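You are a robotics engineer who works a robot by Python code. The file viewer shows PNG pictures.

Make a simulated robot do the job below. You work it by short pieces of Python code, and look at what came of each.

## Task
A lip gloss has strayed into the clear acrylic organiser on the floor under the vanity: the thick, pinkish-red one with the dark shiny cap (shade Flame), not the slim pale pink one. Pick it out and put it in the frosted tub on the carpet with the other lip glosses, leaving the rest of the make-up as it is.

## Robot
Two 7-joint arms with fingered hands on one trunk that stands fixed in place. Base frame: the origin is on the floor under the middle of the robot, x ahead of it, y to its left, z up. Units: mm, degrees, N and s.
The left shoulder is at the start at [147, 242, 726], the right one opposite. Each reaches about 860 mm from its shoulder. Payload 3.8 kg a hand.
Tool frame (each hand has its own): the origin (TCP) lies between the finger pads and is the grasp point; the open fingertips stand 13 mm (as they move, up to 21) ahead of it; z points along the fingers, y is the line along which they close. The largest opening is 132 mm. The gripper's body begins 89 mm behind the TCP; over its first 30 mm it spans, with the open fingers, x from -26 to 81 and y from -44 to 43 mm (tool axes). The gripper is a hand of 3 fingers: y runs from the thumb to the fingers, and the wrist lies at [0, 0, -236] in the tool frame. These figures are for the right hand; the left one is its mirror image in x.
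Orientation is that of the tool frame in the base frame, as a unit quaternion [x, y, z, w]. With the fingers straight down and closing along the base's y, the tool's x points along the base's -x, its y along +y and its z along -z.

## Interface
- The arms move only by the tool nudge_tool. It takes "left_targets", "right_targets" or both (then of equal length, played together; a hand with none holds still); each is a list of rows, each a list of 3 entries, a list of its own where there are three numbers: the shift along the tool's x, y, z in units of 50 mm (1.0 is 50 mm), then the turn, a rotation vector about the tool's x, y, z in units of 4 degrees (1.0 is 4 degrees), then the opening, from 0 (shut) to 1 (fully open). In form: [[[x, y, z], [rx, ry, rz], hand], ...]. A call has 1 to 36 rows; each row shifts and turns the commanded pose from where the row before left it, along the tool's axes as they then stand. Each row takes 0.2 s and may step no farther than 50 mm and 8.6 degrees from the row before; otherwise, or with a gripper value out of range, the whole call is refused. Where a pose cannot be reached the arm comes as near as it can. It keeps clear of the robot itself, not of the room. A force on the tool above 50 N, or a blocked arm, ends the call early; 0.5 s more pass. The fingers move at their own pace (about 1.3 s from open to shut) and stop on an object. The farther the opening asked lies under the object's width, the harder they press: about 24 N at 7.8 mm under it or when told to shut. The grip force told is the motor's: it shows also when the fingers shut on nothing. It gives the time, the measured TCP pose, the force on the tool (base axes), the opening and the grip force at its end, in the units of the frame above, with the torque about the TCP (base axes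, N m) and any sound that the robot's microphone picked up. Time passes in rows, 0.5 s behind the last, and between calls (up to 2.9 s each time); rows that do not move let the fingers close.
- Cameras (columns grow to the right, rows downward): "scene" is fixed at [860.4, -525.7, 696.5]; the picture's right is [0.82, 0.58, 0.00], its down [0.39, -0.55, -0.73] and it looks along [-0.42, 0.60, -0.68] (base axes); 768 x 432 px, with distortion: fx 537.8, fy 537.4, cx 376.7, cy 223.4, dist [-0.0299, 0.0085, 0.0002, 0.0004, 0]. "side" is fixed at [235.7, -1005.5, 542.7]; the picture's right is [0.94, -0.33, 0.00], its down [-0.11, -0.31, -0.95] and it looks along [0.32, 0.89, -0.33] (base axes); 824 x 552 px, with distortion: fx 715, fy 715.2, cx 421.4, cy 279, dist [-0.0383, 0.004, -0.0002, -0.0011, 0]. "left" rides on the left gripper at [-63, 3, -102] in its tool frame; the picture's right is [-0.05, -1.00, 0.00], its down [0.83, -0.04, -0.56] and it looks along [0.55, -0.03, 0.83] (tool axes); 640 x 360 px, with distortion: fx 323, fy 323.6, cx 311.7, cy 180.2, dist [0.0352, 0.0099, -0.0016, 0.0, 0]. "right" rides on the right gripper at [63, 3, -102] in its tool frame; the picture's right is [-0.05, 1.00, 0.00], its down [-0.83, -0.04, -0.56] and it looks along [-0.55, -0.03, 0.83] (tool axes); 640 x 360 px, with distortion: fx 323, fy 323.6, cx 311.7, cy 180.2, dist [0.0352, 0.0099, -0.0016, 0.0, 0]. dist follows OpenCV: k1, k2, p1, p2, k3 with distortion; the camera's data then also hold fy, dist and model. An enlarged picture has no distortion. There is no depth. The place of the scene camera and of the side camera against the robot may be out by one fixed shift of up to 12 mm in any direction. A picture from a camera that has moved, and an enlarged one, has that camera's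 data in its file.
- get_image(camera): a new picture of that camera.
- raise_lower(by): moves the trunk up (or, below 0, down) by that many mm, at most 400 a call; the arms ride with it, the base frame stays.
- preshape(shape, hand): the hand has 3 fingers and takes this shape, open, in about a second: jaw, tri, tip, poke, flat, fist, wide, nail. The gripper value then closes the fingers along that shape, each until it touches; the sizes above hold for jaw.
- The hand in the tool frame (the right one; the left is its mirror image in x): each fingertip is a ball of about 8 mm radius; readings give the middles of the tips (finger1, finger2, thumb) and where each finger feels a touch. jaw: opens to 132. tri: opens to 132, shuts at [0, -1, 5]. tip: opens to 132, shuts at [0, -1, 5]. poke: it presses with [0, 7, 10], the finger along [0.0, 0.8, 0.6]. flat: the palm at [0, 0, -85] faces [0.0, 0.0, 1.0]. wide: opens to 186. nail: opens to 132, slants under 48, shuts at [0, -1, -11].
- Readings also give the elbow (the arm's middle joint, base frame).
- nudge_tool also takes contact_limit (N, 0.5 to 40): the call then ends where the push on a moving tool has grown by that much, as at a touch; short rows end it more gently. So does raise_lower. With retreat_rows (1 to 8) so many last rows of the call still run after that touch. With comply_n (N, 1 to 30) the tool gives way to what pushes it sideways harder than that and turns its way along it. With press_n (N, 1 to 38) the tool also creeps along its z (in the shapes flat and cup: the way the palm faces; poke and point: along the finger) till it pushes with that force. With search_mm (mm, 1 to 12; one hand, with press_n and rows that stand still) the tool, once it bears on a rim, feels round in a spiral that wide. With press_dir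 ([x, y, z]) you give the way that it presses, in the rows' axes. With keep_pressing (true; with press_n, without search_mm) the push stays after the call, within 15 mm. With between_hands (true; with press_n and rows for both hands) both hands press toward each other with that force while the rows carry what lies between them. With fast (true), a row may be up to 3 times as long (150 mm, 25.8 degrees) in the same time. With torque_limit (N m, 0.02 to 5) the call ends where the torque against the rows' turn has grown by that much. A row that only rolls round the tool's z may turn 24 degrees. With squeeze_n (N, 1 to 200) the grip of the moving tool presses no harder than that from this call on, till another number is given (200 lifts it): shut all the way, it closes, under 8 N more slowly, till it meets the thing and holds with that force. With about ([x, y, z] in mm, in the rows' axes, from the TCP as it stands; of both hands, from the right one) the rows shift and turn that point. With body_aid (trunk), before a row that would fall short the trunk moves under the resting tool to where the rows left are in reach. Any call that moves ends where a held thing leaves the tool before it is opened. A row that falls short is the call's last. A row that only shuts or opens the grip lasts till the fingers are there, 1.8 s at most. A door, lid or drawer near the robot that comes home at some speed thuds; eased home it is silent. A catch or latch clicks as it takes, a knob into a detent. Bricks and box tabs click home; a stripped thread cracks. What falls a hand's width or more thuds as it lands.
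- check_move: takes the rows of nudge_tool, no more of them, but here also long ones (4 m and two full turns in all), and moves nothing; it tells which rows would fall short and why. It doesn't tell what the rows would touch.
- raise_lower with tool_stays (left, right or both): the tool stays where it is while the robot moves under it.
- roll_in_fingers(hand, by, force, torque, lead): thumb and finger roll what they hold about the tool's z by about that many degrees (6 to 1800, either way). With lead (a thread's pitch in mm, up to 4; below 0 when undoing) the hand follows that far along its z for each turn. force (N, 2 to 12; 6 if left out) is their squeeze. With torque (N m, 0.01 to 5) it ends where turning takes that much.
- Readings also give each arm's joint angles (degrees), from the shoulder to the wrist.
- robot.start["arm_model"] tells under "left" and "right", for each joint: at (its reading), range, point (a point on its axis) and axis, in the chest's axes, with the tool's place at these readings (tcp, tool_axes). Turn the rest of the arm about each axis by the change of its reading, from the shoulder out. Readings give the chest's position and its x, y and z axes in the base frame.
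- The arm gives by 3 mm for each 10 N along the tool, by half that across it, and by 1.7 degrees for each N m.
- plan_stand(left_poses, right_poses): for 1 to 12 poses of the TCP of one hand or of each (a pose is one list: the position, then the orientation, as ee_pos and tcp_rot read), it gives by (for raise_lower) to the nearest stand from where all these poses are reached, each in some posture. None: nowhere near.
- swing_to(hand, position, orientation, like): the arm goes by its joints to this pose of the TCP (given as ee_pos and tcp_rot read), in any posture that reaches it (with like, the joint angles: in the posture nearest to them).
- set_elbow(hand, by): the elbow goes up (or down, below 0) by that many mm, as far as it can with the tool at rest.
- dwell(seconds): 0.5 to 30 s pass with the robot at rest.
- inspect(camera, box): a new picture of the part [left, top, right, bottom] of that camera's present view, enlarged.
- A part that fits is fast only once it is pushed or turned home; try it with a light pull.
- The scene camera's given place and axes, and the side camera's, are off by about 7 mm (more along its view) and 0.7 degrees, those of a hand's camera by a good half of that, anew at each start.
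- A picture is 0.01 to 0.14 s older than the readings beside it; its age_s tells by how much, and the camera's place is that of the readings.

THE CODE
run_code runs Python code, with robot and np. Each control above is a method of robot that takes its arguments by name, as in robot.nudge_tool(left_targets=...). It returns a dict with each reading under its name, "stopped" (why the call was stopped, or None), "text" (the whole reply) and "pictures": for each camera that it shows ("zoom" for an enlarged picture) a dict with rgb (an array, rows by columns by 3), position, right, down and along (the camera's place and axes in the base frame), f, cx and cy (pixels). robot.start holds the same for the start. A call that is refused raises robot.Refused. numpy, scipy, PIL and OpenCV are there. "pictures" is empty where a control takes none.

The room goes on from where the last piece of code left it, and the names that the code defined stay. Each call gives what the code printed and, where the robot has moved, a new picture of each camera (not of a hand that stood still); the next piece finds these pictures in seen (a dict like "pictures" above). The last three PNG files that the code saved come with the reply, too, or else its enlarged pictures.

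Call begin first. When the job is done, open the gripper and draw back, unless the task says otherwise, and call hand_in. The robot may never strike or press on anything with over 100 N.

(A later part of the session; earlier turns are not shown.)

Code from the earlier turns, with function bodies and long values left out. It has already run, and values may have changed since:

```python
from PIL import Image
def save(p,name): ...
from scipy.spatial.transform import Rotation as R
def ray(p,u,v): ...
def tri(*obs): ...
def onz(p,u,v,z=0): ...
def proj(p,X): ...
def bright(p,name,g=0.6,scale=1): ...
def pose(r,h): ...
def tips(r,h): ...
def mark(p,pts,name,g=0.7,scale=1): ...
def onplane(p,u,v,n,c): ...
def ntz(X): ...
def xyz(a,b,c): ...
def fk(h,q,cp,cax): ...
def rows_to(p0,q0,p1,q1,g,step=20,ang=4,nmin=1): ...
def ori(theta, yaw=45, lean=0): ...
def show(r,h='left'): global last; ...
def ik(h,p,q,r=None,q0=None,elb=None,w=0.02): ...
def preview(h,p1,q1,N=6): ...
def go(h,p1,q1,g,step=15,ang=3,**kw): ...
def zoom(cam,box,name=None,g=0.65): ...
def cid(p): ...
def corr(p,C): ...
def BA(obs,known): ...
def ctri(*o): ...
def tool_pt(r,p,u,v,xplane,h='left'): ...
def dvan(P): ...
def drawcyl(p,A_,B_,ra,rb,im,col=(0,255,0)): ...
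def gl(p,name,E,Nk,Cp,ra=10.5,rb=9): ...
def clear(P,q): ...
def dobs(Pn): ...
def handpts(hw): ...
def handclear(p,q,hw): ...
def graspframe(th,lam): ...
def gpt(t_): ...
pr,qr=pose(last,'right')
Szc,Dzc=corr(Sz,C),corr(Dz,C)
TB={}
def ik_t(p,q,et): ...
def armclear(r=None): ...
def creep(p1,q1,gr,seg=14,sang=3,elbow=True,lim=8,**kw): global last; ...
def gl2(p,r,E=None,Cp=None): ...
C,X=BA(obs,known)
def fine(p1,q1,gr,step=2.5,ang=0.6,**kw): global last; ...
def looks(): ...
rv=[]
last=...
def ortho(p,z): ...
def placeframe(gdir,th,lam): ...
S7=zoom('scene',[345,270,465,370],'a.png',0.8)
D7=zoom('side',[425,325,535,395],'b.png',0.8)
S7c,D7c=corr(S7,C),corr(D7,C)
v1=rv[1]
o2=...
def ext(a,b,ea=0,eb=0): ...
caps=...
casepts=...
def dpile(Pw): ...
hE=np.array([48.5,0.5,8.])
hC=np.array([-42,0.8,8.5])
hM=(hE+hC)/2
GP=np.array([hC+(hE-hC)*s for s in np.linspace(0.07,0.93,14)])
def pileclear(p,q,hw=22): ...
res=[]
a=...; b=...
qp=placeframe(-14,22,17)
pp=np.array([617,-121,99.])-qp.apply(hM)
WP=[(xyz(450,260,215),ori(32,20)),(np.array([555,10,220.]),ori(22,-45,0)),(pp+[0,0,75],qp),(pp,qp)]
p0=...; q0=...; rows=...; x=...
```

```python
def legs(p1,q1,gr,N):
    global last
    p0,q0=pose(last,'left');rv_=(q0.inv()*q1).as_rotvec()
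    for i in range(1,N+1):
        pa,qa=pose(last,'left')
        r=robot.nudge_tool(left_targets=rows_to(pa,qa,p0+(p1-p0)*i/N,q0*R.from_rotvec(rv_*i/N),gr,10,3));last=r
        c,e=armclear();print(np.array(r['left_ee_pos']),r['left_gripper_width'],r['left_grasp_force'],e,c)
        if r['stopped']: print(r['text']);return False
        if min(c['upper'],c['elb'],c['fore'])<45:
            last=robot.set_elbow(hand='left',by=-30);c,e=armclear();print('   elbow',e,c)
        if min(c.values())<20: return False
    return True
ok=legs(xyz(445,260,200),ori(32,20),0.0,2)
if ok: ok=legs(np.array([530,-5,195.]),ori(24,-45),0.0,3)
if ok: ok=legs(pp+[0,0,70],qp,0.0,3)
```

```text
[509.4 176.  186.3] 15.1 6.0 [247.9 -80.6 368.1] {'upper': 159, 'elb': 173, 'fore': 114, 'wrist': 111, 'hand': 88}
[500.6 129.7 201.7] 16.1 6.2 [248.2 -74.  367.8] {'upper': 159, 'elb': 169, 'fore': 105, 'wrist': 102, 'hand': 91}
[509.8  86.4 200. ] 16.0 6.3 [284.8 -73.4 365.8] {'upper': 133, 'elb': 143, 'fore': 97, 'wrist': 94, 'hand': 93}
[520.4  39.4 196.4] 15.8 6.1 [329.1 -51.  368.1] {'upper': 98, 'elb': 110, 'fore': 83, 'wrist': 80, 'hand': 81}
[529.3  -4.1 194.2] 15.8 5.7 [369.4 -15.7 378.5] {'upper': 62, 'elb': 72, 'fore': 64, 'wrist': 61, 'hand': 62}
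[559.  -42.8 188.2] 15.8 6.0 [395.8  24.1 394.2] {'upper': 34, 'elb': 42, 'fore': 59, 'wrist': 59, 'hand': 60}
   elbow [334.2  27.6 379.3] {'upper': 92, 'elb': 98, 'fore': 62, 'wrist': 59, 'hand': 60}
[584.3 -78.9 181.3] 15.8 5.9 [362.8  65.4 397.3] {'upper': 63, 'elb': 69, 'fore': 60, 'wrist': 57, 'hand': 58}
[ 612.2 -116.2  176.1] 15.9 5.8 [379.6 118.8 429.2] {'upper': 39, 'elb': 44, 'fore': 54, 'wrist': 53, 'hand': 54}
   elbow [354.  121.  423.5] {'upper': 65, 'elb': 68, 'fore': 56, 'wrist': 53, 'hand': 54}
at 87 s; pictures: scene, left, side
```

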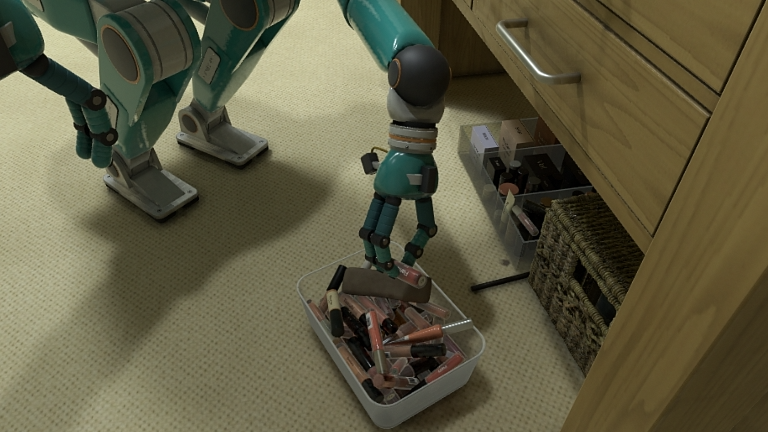

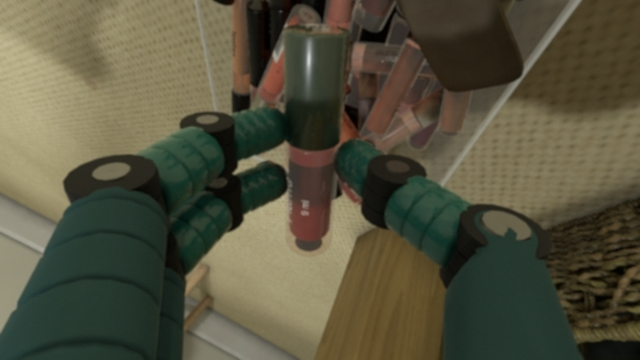

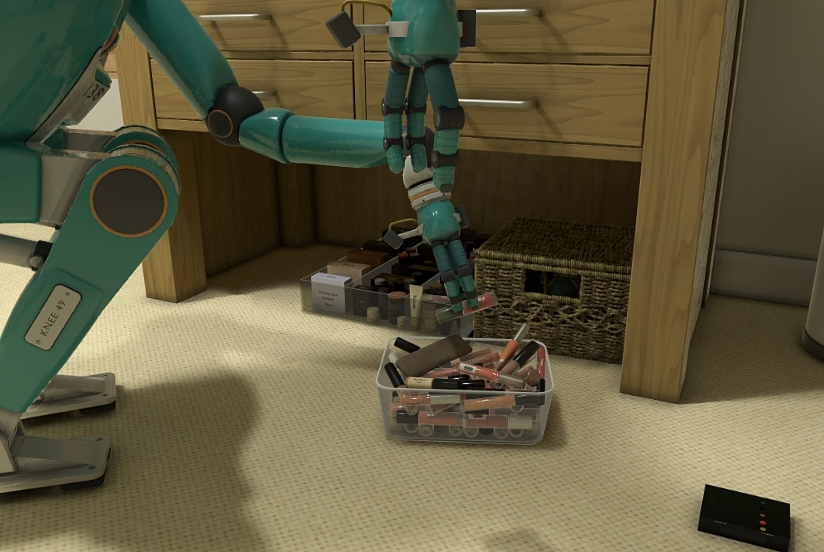

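```python
r=fine(pp+[0,0,18],qp,0.0,step=5,contact_limit=3)
def looks2():
    pa,qa=pose(last,'left');E_=pa+qa.apply(hE);C_=pa+qa.apply(hC);print('ends',E_,C_,[ {k:round(float(v),1) for k,v in d.items() if v<12} for d in pileclear(pa,qa)])
    S=zoom('scene',[345,260,475,370]);D=zoom('side',[410,305,545,395]);L=zoom('left',[140,0,500,260],'c.png',0.8)
    for p,nm in ((S,'a.png'),(D,'b.png')):
        im=(255*(np.asarray(p['rgb'])/255.)**0.8).astype(np.uint8).copy();drawcyl(corr(p,C),E_,C_,10.3,10,im);Image.fromarray(im).save(nm)
    return S,D,L
_=looks2()
```

```text
[351.3 516.3 123. ] err tool [0.8 0.2 0.5] rot [ 0.1 -0.  -0. ] F [0.1, 0.5, 0.1] w 15.1 ({'upper': 69, 'elb': 72, 'fore': 82, 'wrist': 81, 'hand': 82}, array([349.8, 137.7, 433.7]))
ends [ 659.7 -131.8  130.2] [ 575.7 -111.3  103.5] [{}, {}]
at 90 s; pictures: scene, left, side, c.png, a.png, b.png
```

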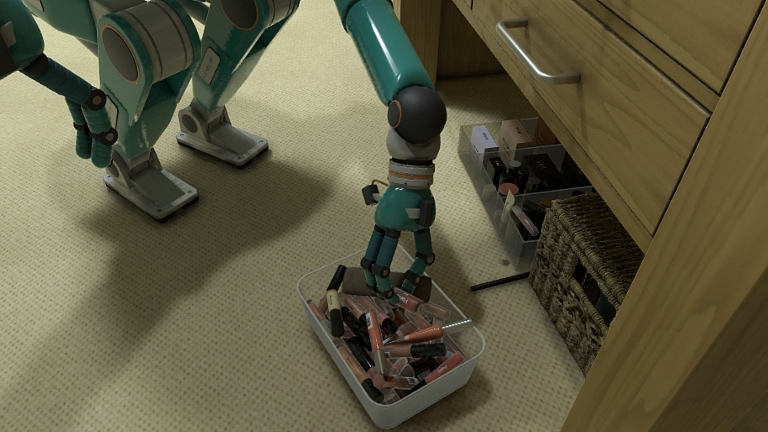

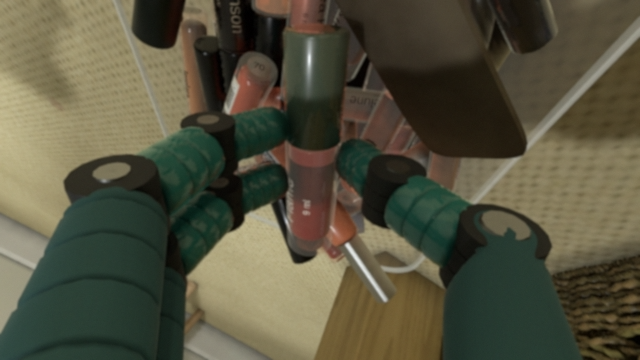

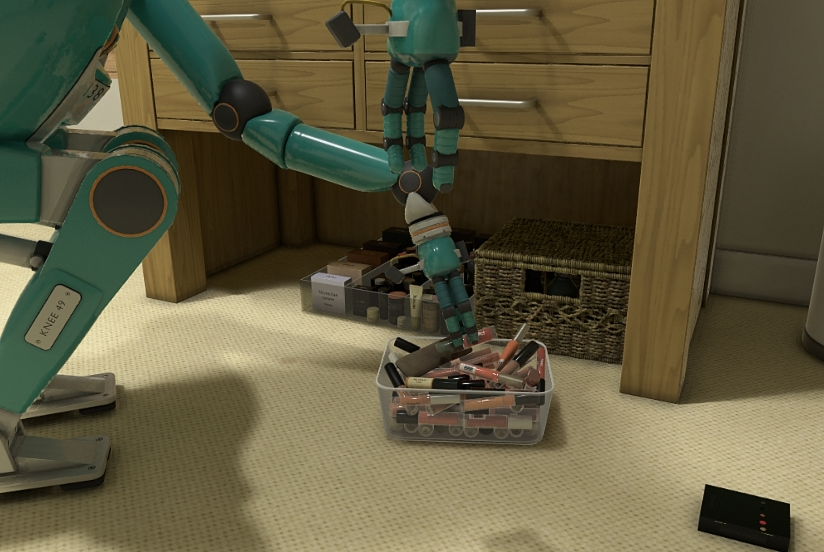

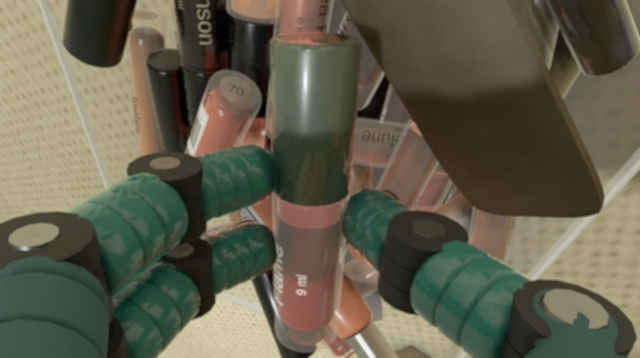

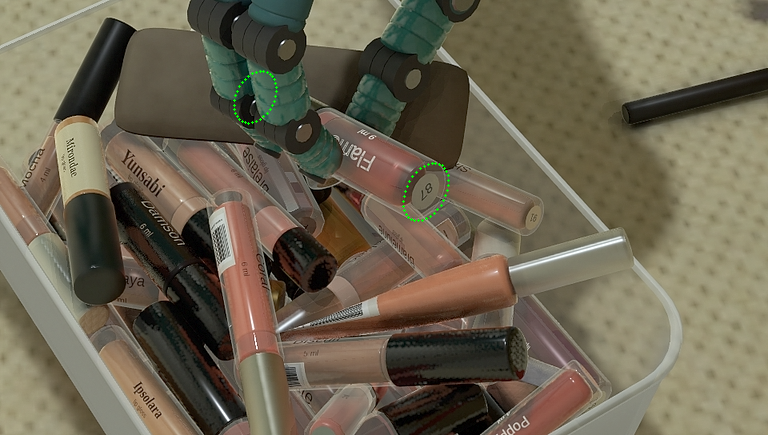

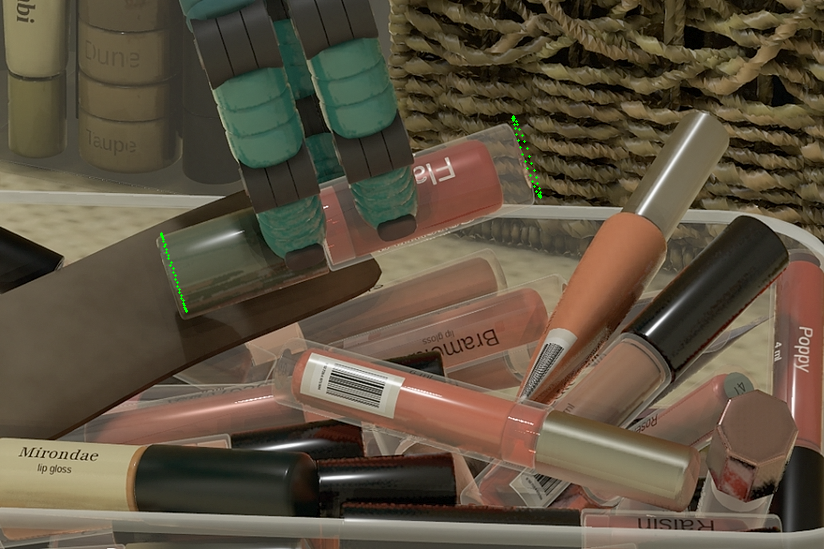

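```python
r=fine(pp+[2.5,-0.3,2],qp,0.0,step=1.5,contact_limit=1.8)
print(r.get('left_touch'),r.get('left_mean force'))
_=looks2()
```

```text
[352.4 515.7 108.3] err tool [-1.2  0.1 -1.7] rot [-0.1 -0.3  0.3] F [-0.3, -0.1, -0.2] w 14.7 ({'upper': 69, 'elb': 71, 'fore': 81, 'wrist': 85, 'hand': 86}, array([349.5, 147.7, 441.1]))
[[-12.4, 10.6, 6.0], [10.8, 10.4, 5.7], [-0.3, -10.5, 4.8]] [0.24, -0.53, 0.33]
ends [ 659.9 -130.9  115.4] [ 576.  -109.9   88.9] [{'bram': 8.2, 'coral': 5.9, 'case': 11.8}, {'pink': 7.2, 'orange': 7.4, 'bre': 11.0, 'case': 7.8}]
at 93 s; pictures: scene, left, side, c.png, a.png, b.png
```

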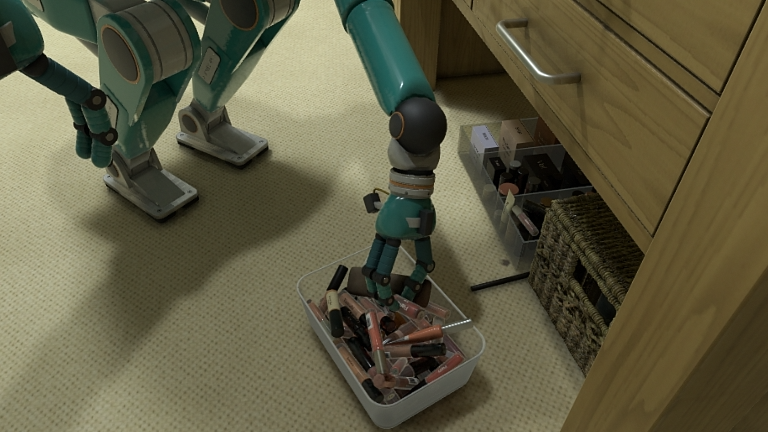

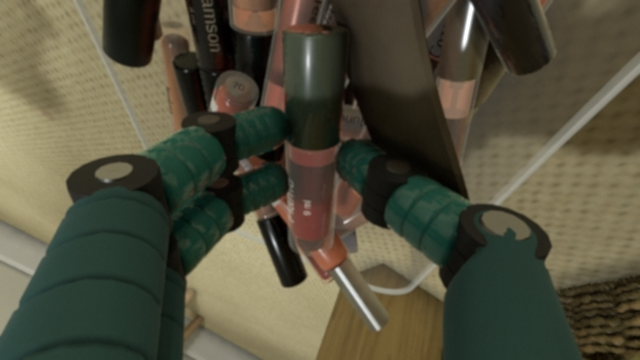

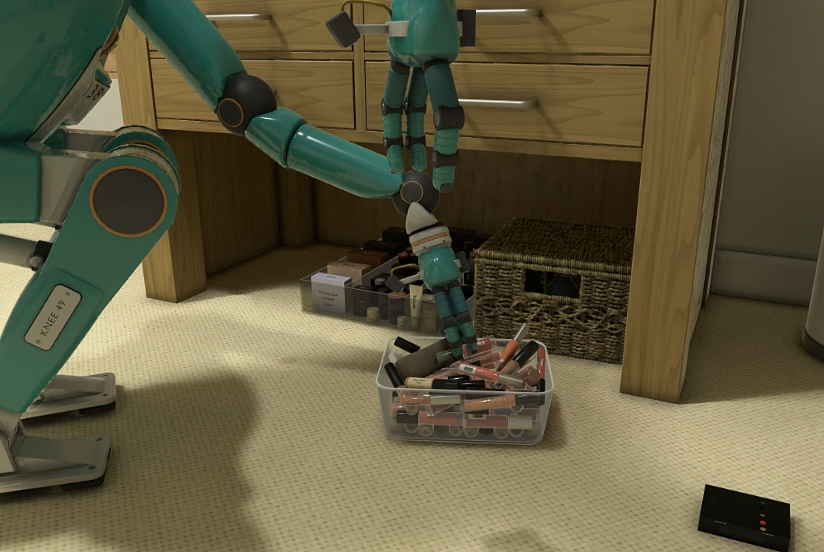

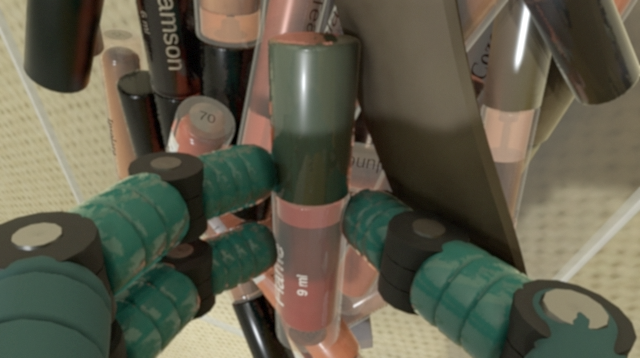

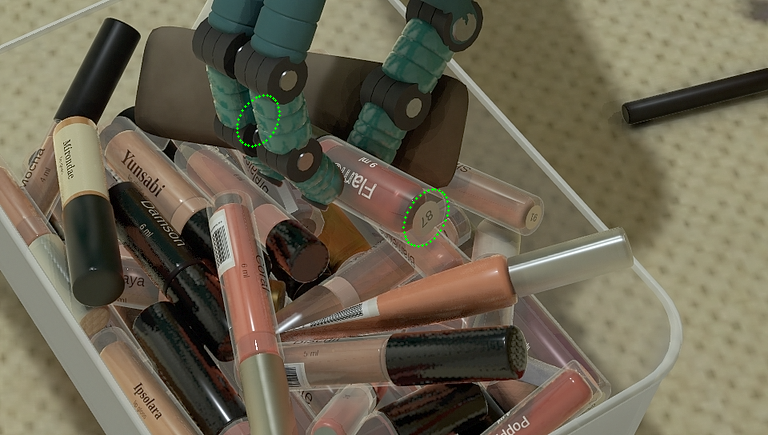

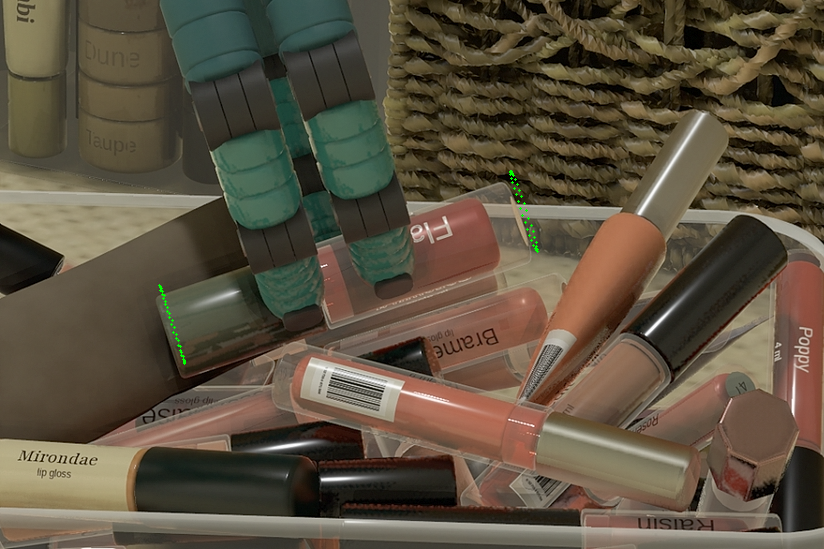

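```python
Sb,Db,Lb=_
r=fine(pp+[3,-2,17],qp,0.0,step=2)
print(r.get('left_touch'))
_=looks2()
D8=zoom('side',[385,315,500,395],'c.png',0.8)
```

```text
[353.1 518.4 120. ] err tool [-0.5 -2.   1.4] rot [ 0.1 -0.1 -0.2] F [-0.6, -0.9, 0.3] w 14.7 ({'upper': 68, 'elb': 71, 'fore': 80, 'wrist': 81, 'hand': 82}, array([350.1, 142.5, 437.3]))
[[-12.1, 11.1, 7.4], [10.6, 10.0, 5.7], [0.2, -10.1, 4.7]]
ends [ 662.5 -131.9  127.1] [ 578.4 -111.6  100.6] [{}, {}]
at 96 s; pictures: scene, left, side, a.png, b.png, c.png
```

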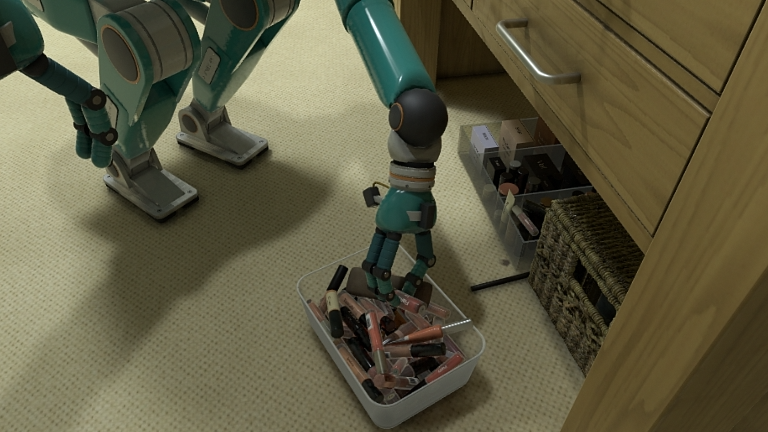

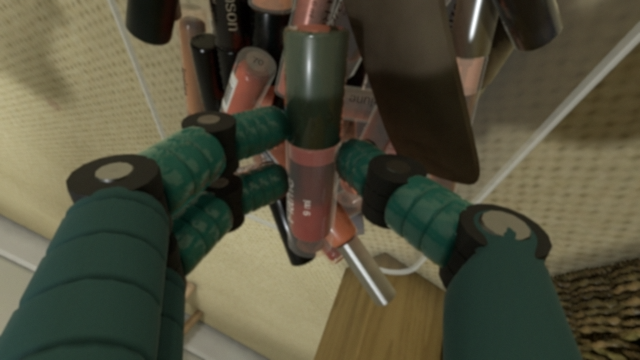

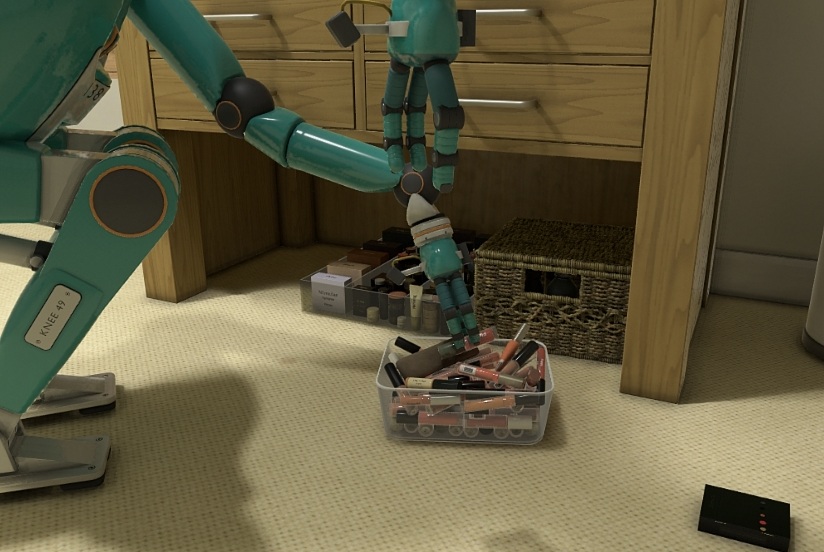

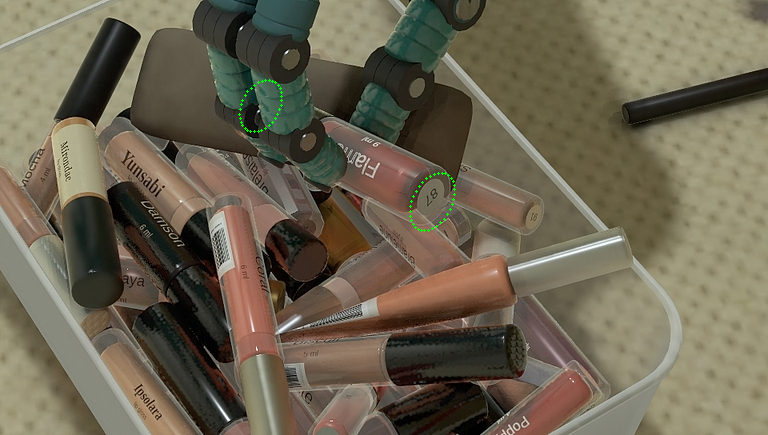

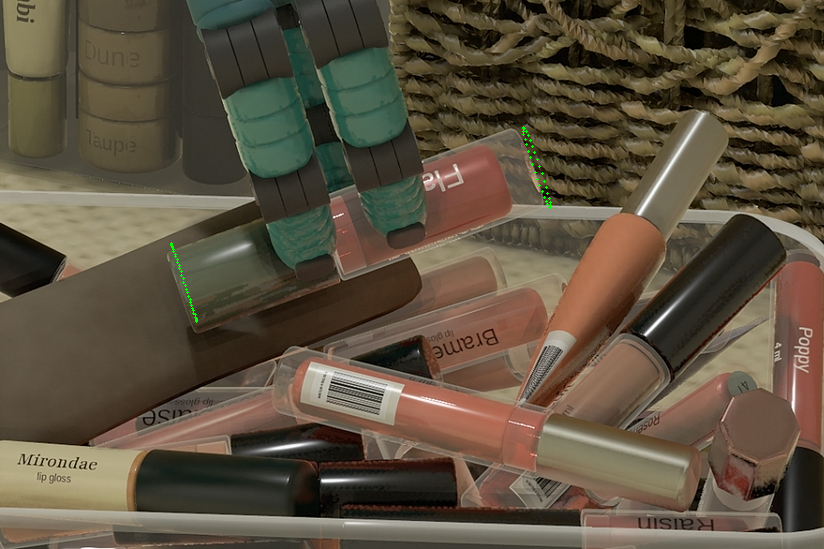

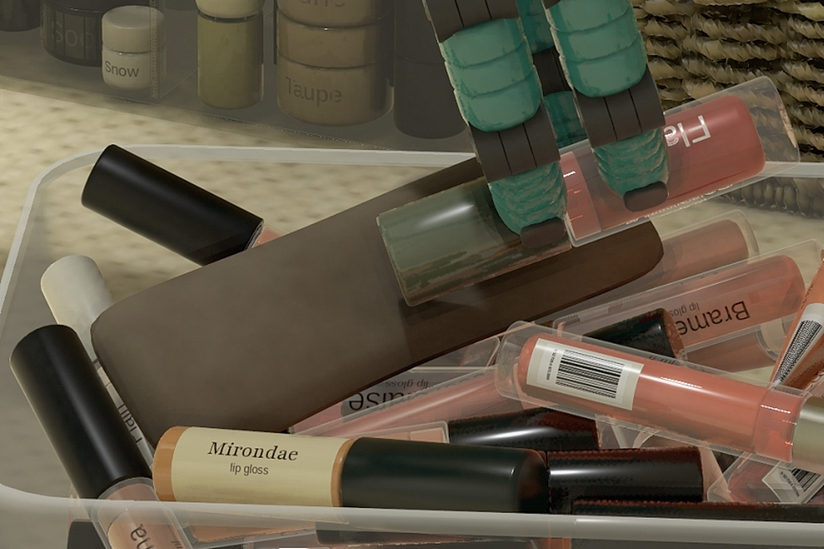

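```python
r=fine(pp+[-25,25,95],qp,0.0,step=6)
S9=zoom('scene',[335,255,465,355],'a.png',0.8);D9=zoom('side',[390,320,510,400],'b.png',0.8);L9=zoom('left',[260,0,560,170],'c.png',0.8)
```

```text
[350.7 480.3 200.2] err tool [-0.   0.5  0.1] rot [-0.   0.4 -0.1] F [-0.2, -0.4, -0.4] w 14.7 ({'upper': 72, 'elb': 74, 'fore': 45, 'wrist': 42, 'hand': 43}, array([352. ,  82.3, 402.2]))
at 100 s; pictures: scene, left, side, a.png, b.png, c.png
```

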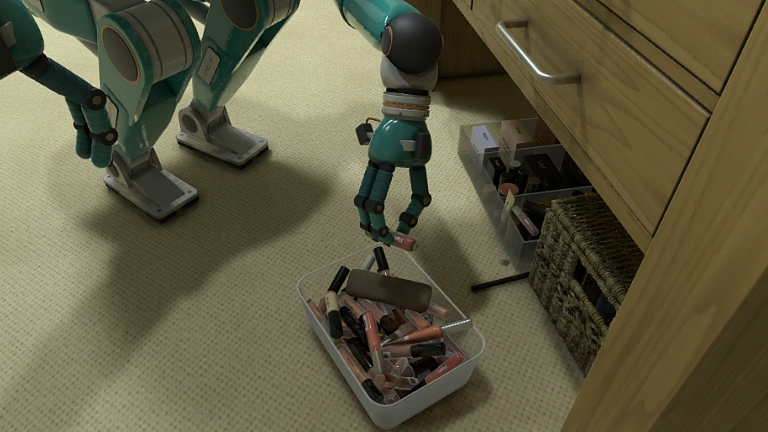

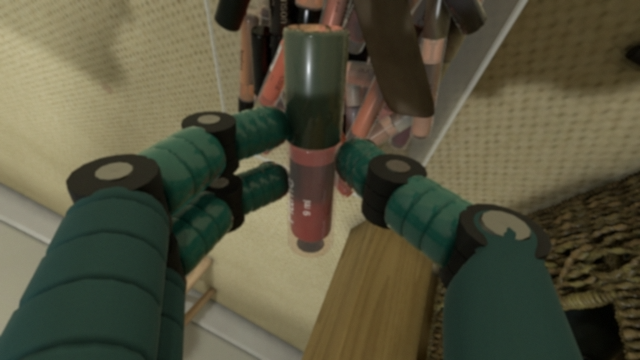

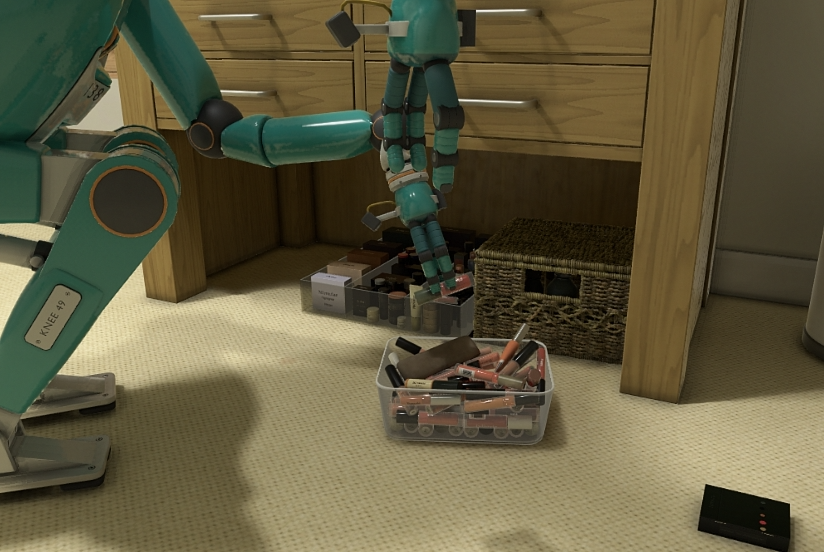

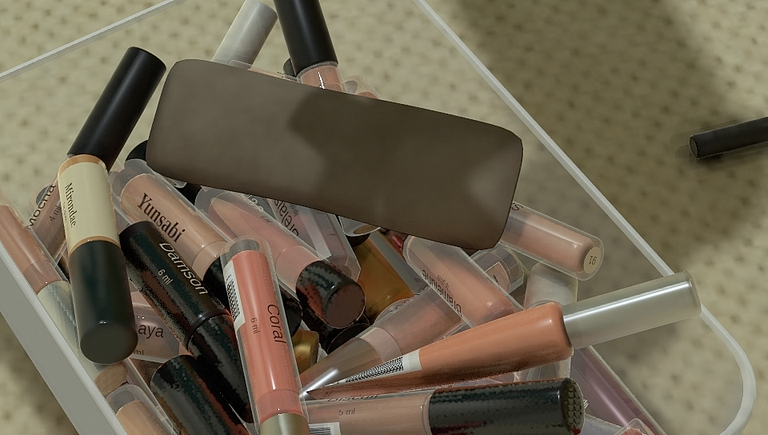

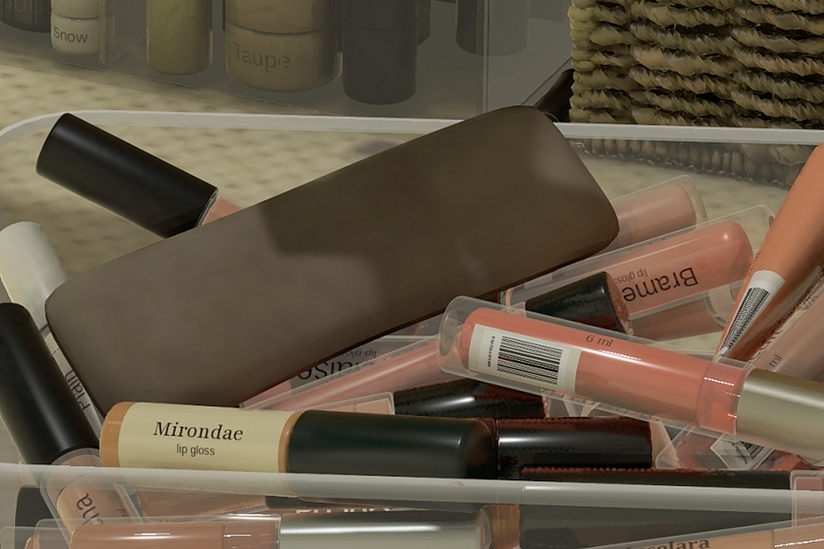

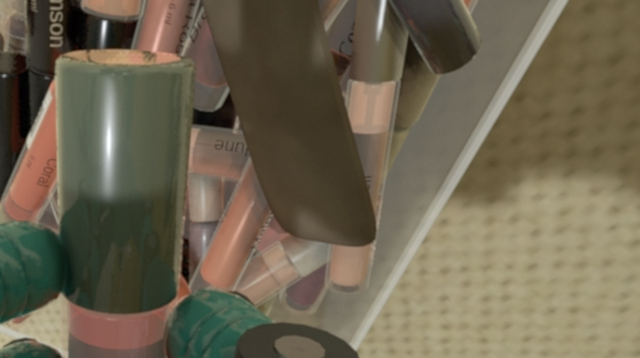

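```python
S9c,D9c,L9c=corr(S9,C),corr(D9,C),corr(L9,C)
bef={'c1':tri((Szc,292,90),(Dzc,150,197)),'c3':tri((S7c,495,32),(D7c,245,90)),'c4':tri((S7c,487,140),(D7c,352,203))}
aft={'c1':tri((S9c,175,62),(D9c,50,298)),'c3':tri((S9c,519,137),(D9c,538,108)),'c4':tri((S9c,494,246),(D9c,617,238))}
for k in bef: print(k,bef[k],aft[k])
print('3 views',tri((S9c,519,137),(D9c,538,108),(L9c,372,243)),tri((S9c,494,246),(D9c,617,238),(L9c,285,236)))
def frame(d):
    a=d['c3'][0]-d['c1'][0];a/=np.linalg.norm(a);b=d['c4'][0]-d['c3'][0];b-=a*(a@b);b/=np.linalg.norm(b);return R.from_matrix(np.array([a,b,np.cross(a,b)]).T)
print('turn',np.degrees((frame(aft)*frame(bef).inv()).as_rotvec()))
o3={'pinkcapend':[(S9c,346,305),(D9c,622,300)],'bramfar':[(S9c,512,312),(D9c,762,245),(L9c,218,282)],'coralend':[(S9c,246,250),(D9c,452,335)],'peach':[(S9c,591,259),(D9c,693,203),(L9c,346,285)],
'blk2':[(Szc,356,47),(Dzc,152,115)],'pinkneck':[(S9c,305,270),(D9c,515,318)]}
for k,o in o3.items(): print(k,tri(*o),TB[k])
```

```text
c1 (array([ 512.2, -102.6,   89.6]), [0.8, 0.8]) (array([516.4, -94.3,  82.9]), [0.4, 0.4])
c3 (array([630. , -51.3,  95.1]), [1.4, 1.4]) (array([641.1, -69.4,  99.9]), [1.0, 1.0])
c4 (array([644.2, -79.1,  77.7]), [0.1, 0.1]) (array([649.4, -97.2,  77.9]), [0.7, 0.7])
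3 views (array([641.1, -68.3,  99.2]), [1.1, 1.2, 0.4]) (array([650.1, -98.9,  80. ]), [0.8, 2.0, 1.9])
turn [  9.2  -2.5 -11.4]
pinkcapend (array([ 626.8, -151.4,   90.4]), [0.1, 0.1]) [ 630.  -147.4   81.2]
bramfar (array([ 670.6, -124.3,   85.7]), [2.8, 2.3, 1.6]) [ 668.4 -123.5   85.1]
coralend (array([ 587.6, -150.9,   88.6]), [0.5, 0.5]) [ 589.7 -146.9   88.9]
peach (array([676.7, -81.2,  75.2]), [0.3, 0.6, 0.4]) [675.9 -78.9  72.7]
blk2 (array([530.6, -47.5,  98.6]), [0.5, 0.5]) [529.3 -44.7  96.5]
pinkneck (array([ 605.8, -143.9,   85.6]), [0.5, 0.5]) [ 609.6 -140.8   77.3]
at 100 s; pictures: none, as the robot has not moved
```

```python
ok=legs(np.array([470,80,210.]),ori(15,-70),0.0,3)
rv2=[];rr2=[]
qr2=qr*R.from_rotvec([0,np.radians(18),0]);print(qr2.apply([-.55,0,.83]))
first=True
for P in ([560,-190,290],[570,-110,230],[620,-120,230],[590,-170,230]):
    r=go('right',np.array(P,float),qr2,1.0,step=20)
    if first: first=False;continue
    r=robot.dwell(seconds=0.5);last=r
    im=robot.get_image(camera='right')['pictures']['right']
    uv=np.array([proj(im,TB[k]) for k in ('rimA','rimB','rimC','rimD')])
    box=[max(0,uv[:,0].min()-10),max(0,uv[:,1].min()-10),min(640,uv[:,0].max()+10),min(360,uv[:,1].max()+10)]
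    rv2.append(zoom('right',[int(b) for b in box]))
for p,nm in zip(rv2,'abc'): bright(p,nm+'.png',0.75,2)
```

```text
[548.6 -33.4 203.2] 14.7 5.6 [342.3  31.7 382. ] {'upper': 84, 'elb': 83, 'fore': 37, 'wrist': 34, 'hand': 35}
   elbow [342.3  31.7 382. ] {'upper': 84, 'elb': 83, 'fore': 37, 'wrist': 34, 'hand': 35}
[510.   23.6 206.9] 14.7 5.9 [325.3 -10.8 370.8] {'upper': 100, 'elb': 93, 'fore': 28, 'wrist': 25, 'hand': 26}
   elbow [325.6 -10.3 370.9] {'upper': 100, 'elb': 93, 'fore': 28, 'wrist': 25, 'hand': 26}
[469.9  80.  207.4] 14.7 5.8 [310.8 -50.5 366.2] {'upper': 113, 'elb': 99, 'fore': 17, 'wrist': 14, 'hand': 15}
   elbow [311.3 -50.8 366.3] {'upper': 112, 'elb': 99, 'fore': 17, 'wrist': 14, 'hand': 15}
[ 0.3  0.  -1. ]
stopped None | pos [ 560.3 -192.2  290.8] ntz [260.3 532.1 290.8] F [-0.4, -0.4, 0.4] w 131.9 grip 0.0
  joints [89.7, 51.8, -45.8, 85.4, 73.3, -101.8, -42.3] elbow ntz [ 13.6 566.  532.7] wrist ntz [312.5 583.7 515.2] shoulder [-45.  289.3 692.9]
  clear {'upper': 410, 'elb': 322, 'fore': 130, 'wrist': 127, 'hand': 125}
stopped None | pos [ 570.2 -109.   228.7] ntz [326.1 480.3 228.7] F [0.3, -0.1, 0.6] w 131.9 grip 0.0
  joints [93.2, 36.6, -51.0, 69.2, 66.9, -96.0, -43.2] elbow ntz [ 85.6 518.7 502.5] wrist ntz [379.2 533.4 453.7] shoulder [-44.1 289.7 693.8]
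  clear {'upper': 336, 'elb': 249, 'fore': 53, 'wrist': 50, 'hand': 51}
stopped None | pos [ 618.2 -120.1  230.7] ntz [352.2 522.1 230.7] F [-0.5, 0.5, 0.0] w 131.9 grip 0.0
  joints [99.2, 32.8, -50.9, 52.8, 66.6, -94.3, -53.6] elbow ntz [121.6 513.  522.4] wrist ntz [404.3 575.3 455.5] shoulder [-42.7 290.2 695.2]
  clear {'upper': 304, 'elb': 222, 'fore': 28, 'wrist': 25, 'hand': 26}
stopped None | pos [ 589.8 -169.1  229. ] ntz [297.5 536.6 229. ] F [0.2, 0.0, 0.1] w 131.9 grip 0.1
  joints [92.6, 42.6, -50.3, 67.1, 68.9, -94.4, -50.2] elbow ntz [ 61.  538.7 516.6] wrist ntz [348.3 590.  454. ] shoulder [-44.3 289.6 694.3]
  clear {'upper': 362, 'elb': 279, 'fore': 84, 'wrist': 81, 'hand': 82}
at 115 s; pictures: scene, right, left, side, a.png, b.png, c.png
```

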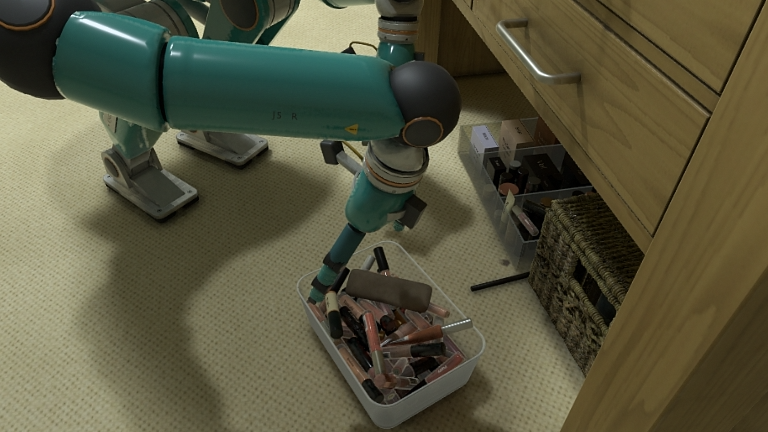

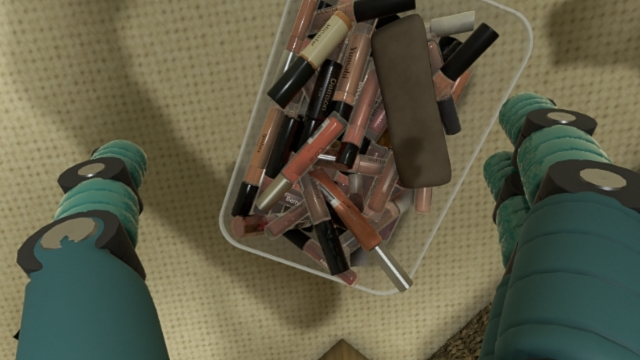

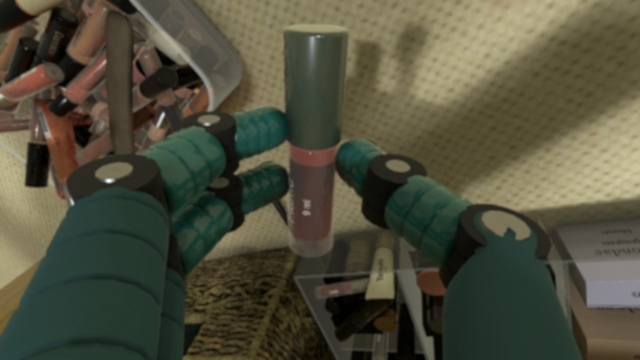

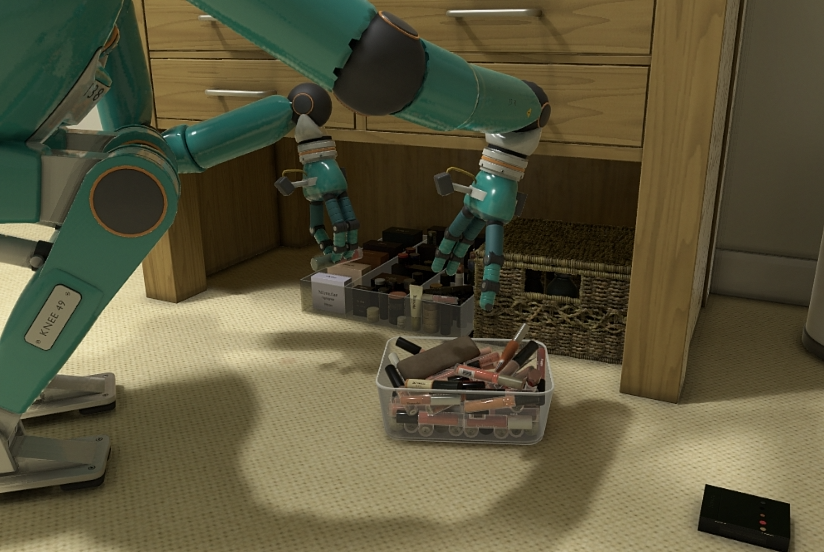

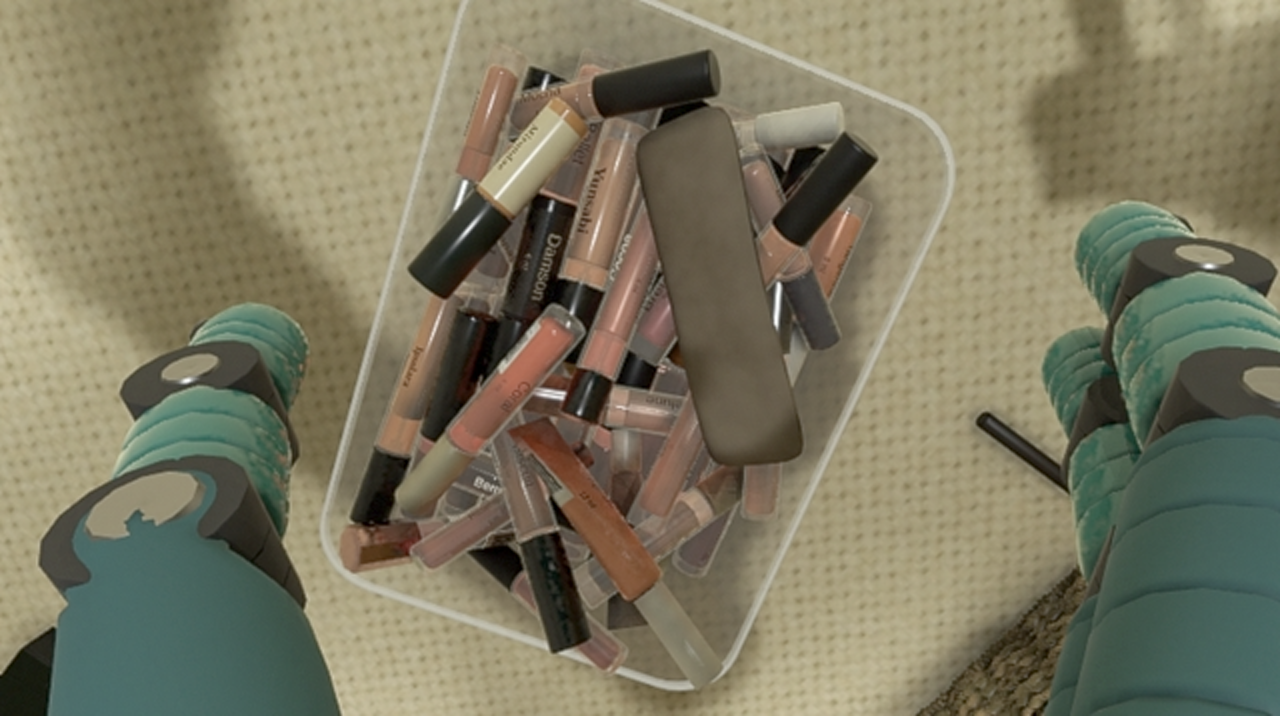

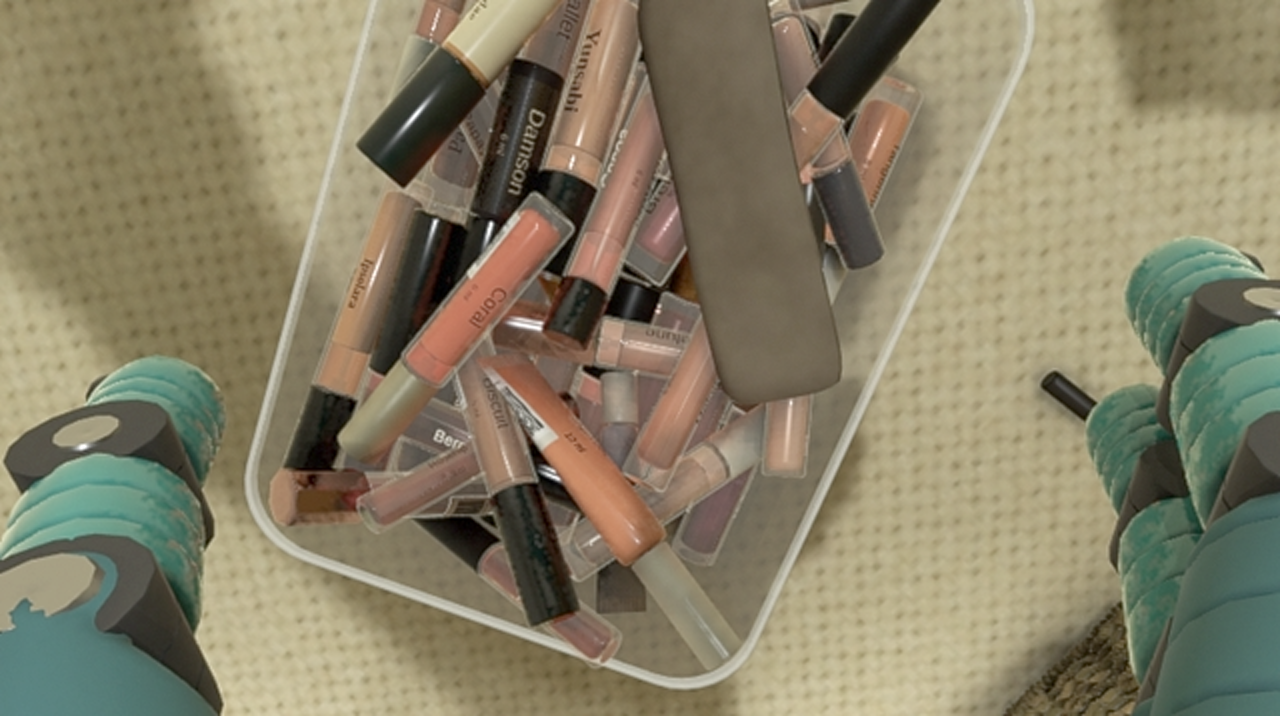

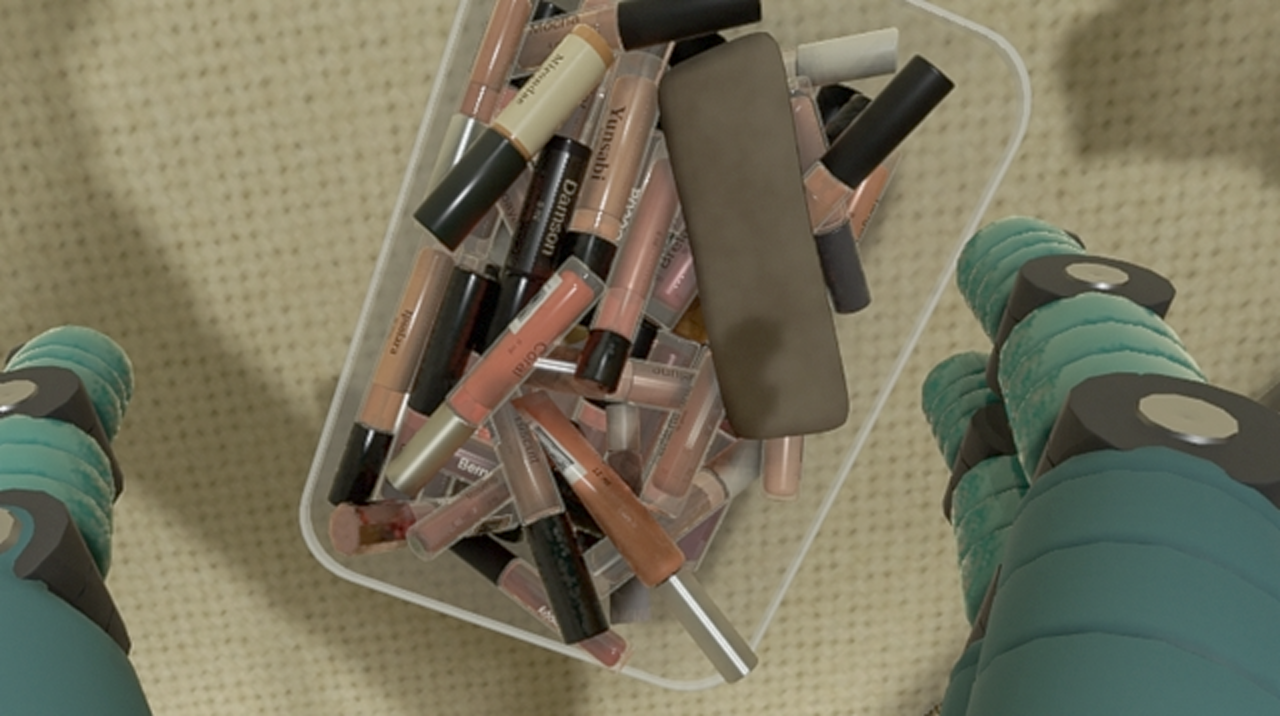

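```python
A_,B_,C_=rv2
o4={'greycap':[(A_,825,342),(B_,865,260),(C_,852,306)],'greyneck':[(A_,798,285),(B_,835,172),(C_,835,232)],'orw_end':[(A_,852,208),(B_,893,95)],
'blk2':[(A_,862,148),(C_,935,72)],'blk2neck':[(A_,790,232),(B_,830,103),(C_,838,172)],'c3':[(A_,799,455),(B_,837,380),(C_,844,425)],'c4':[(A_,718,461),(B_,731,402),(C_,737,435)],
'c1':[(A_,722,110),(C_,768,35)],'c2':[(A_,640,145),(C_,662,75)],
'peach':[(A_,762,513),(B_,785,470),(C_,782,493)],'white':[(A_,838,122),(C_,893,50)],'purple':[(A_,692,568),(B_,697,556)],'rimB':[(A_,945,135),(C_,1020,65)],'rimC':[(A_,700,686),(B_,715,683),(C_,718,684)],
'coralend':[(A_,565,318),(B_,552,210),(C_,585,272)],'mir2':[(A_,428,283),(B_,380,165),(C_,432,232)]}
T4={}
for k,o in o4.items(): T4[k],e=tri(*[(p,u/2,v/2) for p,u,v in o]);print(k,T4[k],e)
for p,uvs in ((A_,[(940,205),(870,360),(800,520),(750,630)]),(B_,[(1020,70),(930,270),(830,480),(770,615)]),(C_,[(1015,165),(940,290),(850,460),(780,590)])):
    print([onz(p,u/2,v/2,86) for u,v in uvs])
print([onz(Szc,u,v,86) for u,v in [(420,62),(470,118),(520,172),(565,222)]])
r=go('right',np.array([520,-260,330.]),qr,0.6,step=20)
r=go('right',np.array([470,-380,400.]),qr,0.6,step=20)
```

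```text
greycap [604.7 -48.   56.6] [1.1, 0.8, 0.8]
greyneck [577.3 -62.5  75.2] [0.6, 1.0, 0.5]
orw_end [551.4 -34.9  40. ] [0.1, 0.1]
blk2 [531.2 -45.7  99.1] [0.4, 0.4]
blk2neck [557.8 -65.8  82.4] [1.2, 1.2, 0.1]
c3 [637.3 -66.  100.1] [1.1, 1.0, 1.1]
c4 [647.2 -95.1  76.4] [0.6, 0.2, 0.4]
c1 [515.5 -90.   82.5] [0.5, 0.5]
c2 [ 523.7 -120.    66.8] [0.2, 0.2]
peach [671.6 -77.3  74.6] [0.8, 0.5, 0.3]
white [521.1 -48.9  77.5] [0.6, 0.6]
purple [ 719.  -107.1   32.5] [1.0, 1.0]
rimB [528.6 -14.6  87.7] [1.1, 1.1]
rimC [ 738.5 -105.1   95.6] [1.9, 1.7, 0.3]
coralend [ 584.4 -149.1   87.6] [1.2, 1.2, 0.7]
mir2 [ 569.2 -198.8   85.6] [0.6, 0.6, 0.4]
[array([550.6, -14.9,  86. ]), array([605.4, -38.1,  86. ]), array([669.4, -64.2,  86. ]), array([718.4, -85. ,  86. ])]
[array([552.2, -11.4,  86. ]), array([607. , -34.5,  86. ]), array([672.5, -64. ,  86. ]), array([720. , -83.8,  86. ])]
[array([558.9, -11.3,  86. ]), array([597.4, -31.3,  86. ]), array([655.8, -57.4,  86. ]), array([705.9, -80.1,  86. ])]
[array([571.5, -22.8,  86. ]), array([630.4, -49.2,  86. ]), array([683.1, -71.7,  86. ]), array([727.1, -91.3,  86. ])]
stopped None | pos [ 520.3 -260.8  329.6] ntz [183.5 552.3 329.6] F [0.0, -1.1, -0.1] w 77.8 grip 0.0
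  joints [74.5, 73.3, -37.2, 116.7, 68.7, -89.6, -33.8] elbow ntz [-112.2  586.4  581.4] wrist ntz [185.5 554.4 566.8] shoulder [-49.1 287.5 690.6]
  clear {'upper': 505, 'elb': 453, 'fore': 267, 'wrist': 264, 'hand': 235}
stopped None | pos [ 469.6 -380.3  400.7] ntz [ 63.1 601.  400.7] F [-1.0, 0.1, 0.6] w 77.8 grip 0.1
  joints [52.6, 112.8, -26.2, 124.0, 92.8, -61.8, -47.6] elbow ntz [-201.5  563.5  776.8] wrist ntz [ 60.8 602.3 637.6] shoulder [-57.  283.5 691.6]
  clear {'upper': 513, 'elb': 585, 'fore': 409, 'wrist': 406, 'hand': 360}
at 119 s; pictures: scene, right, side
```

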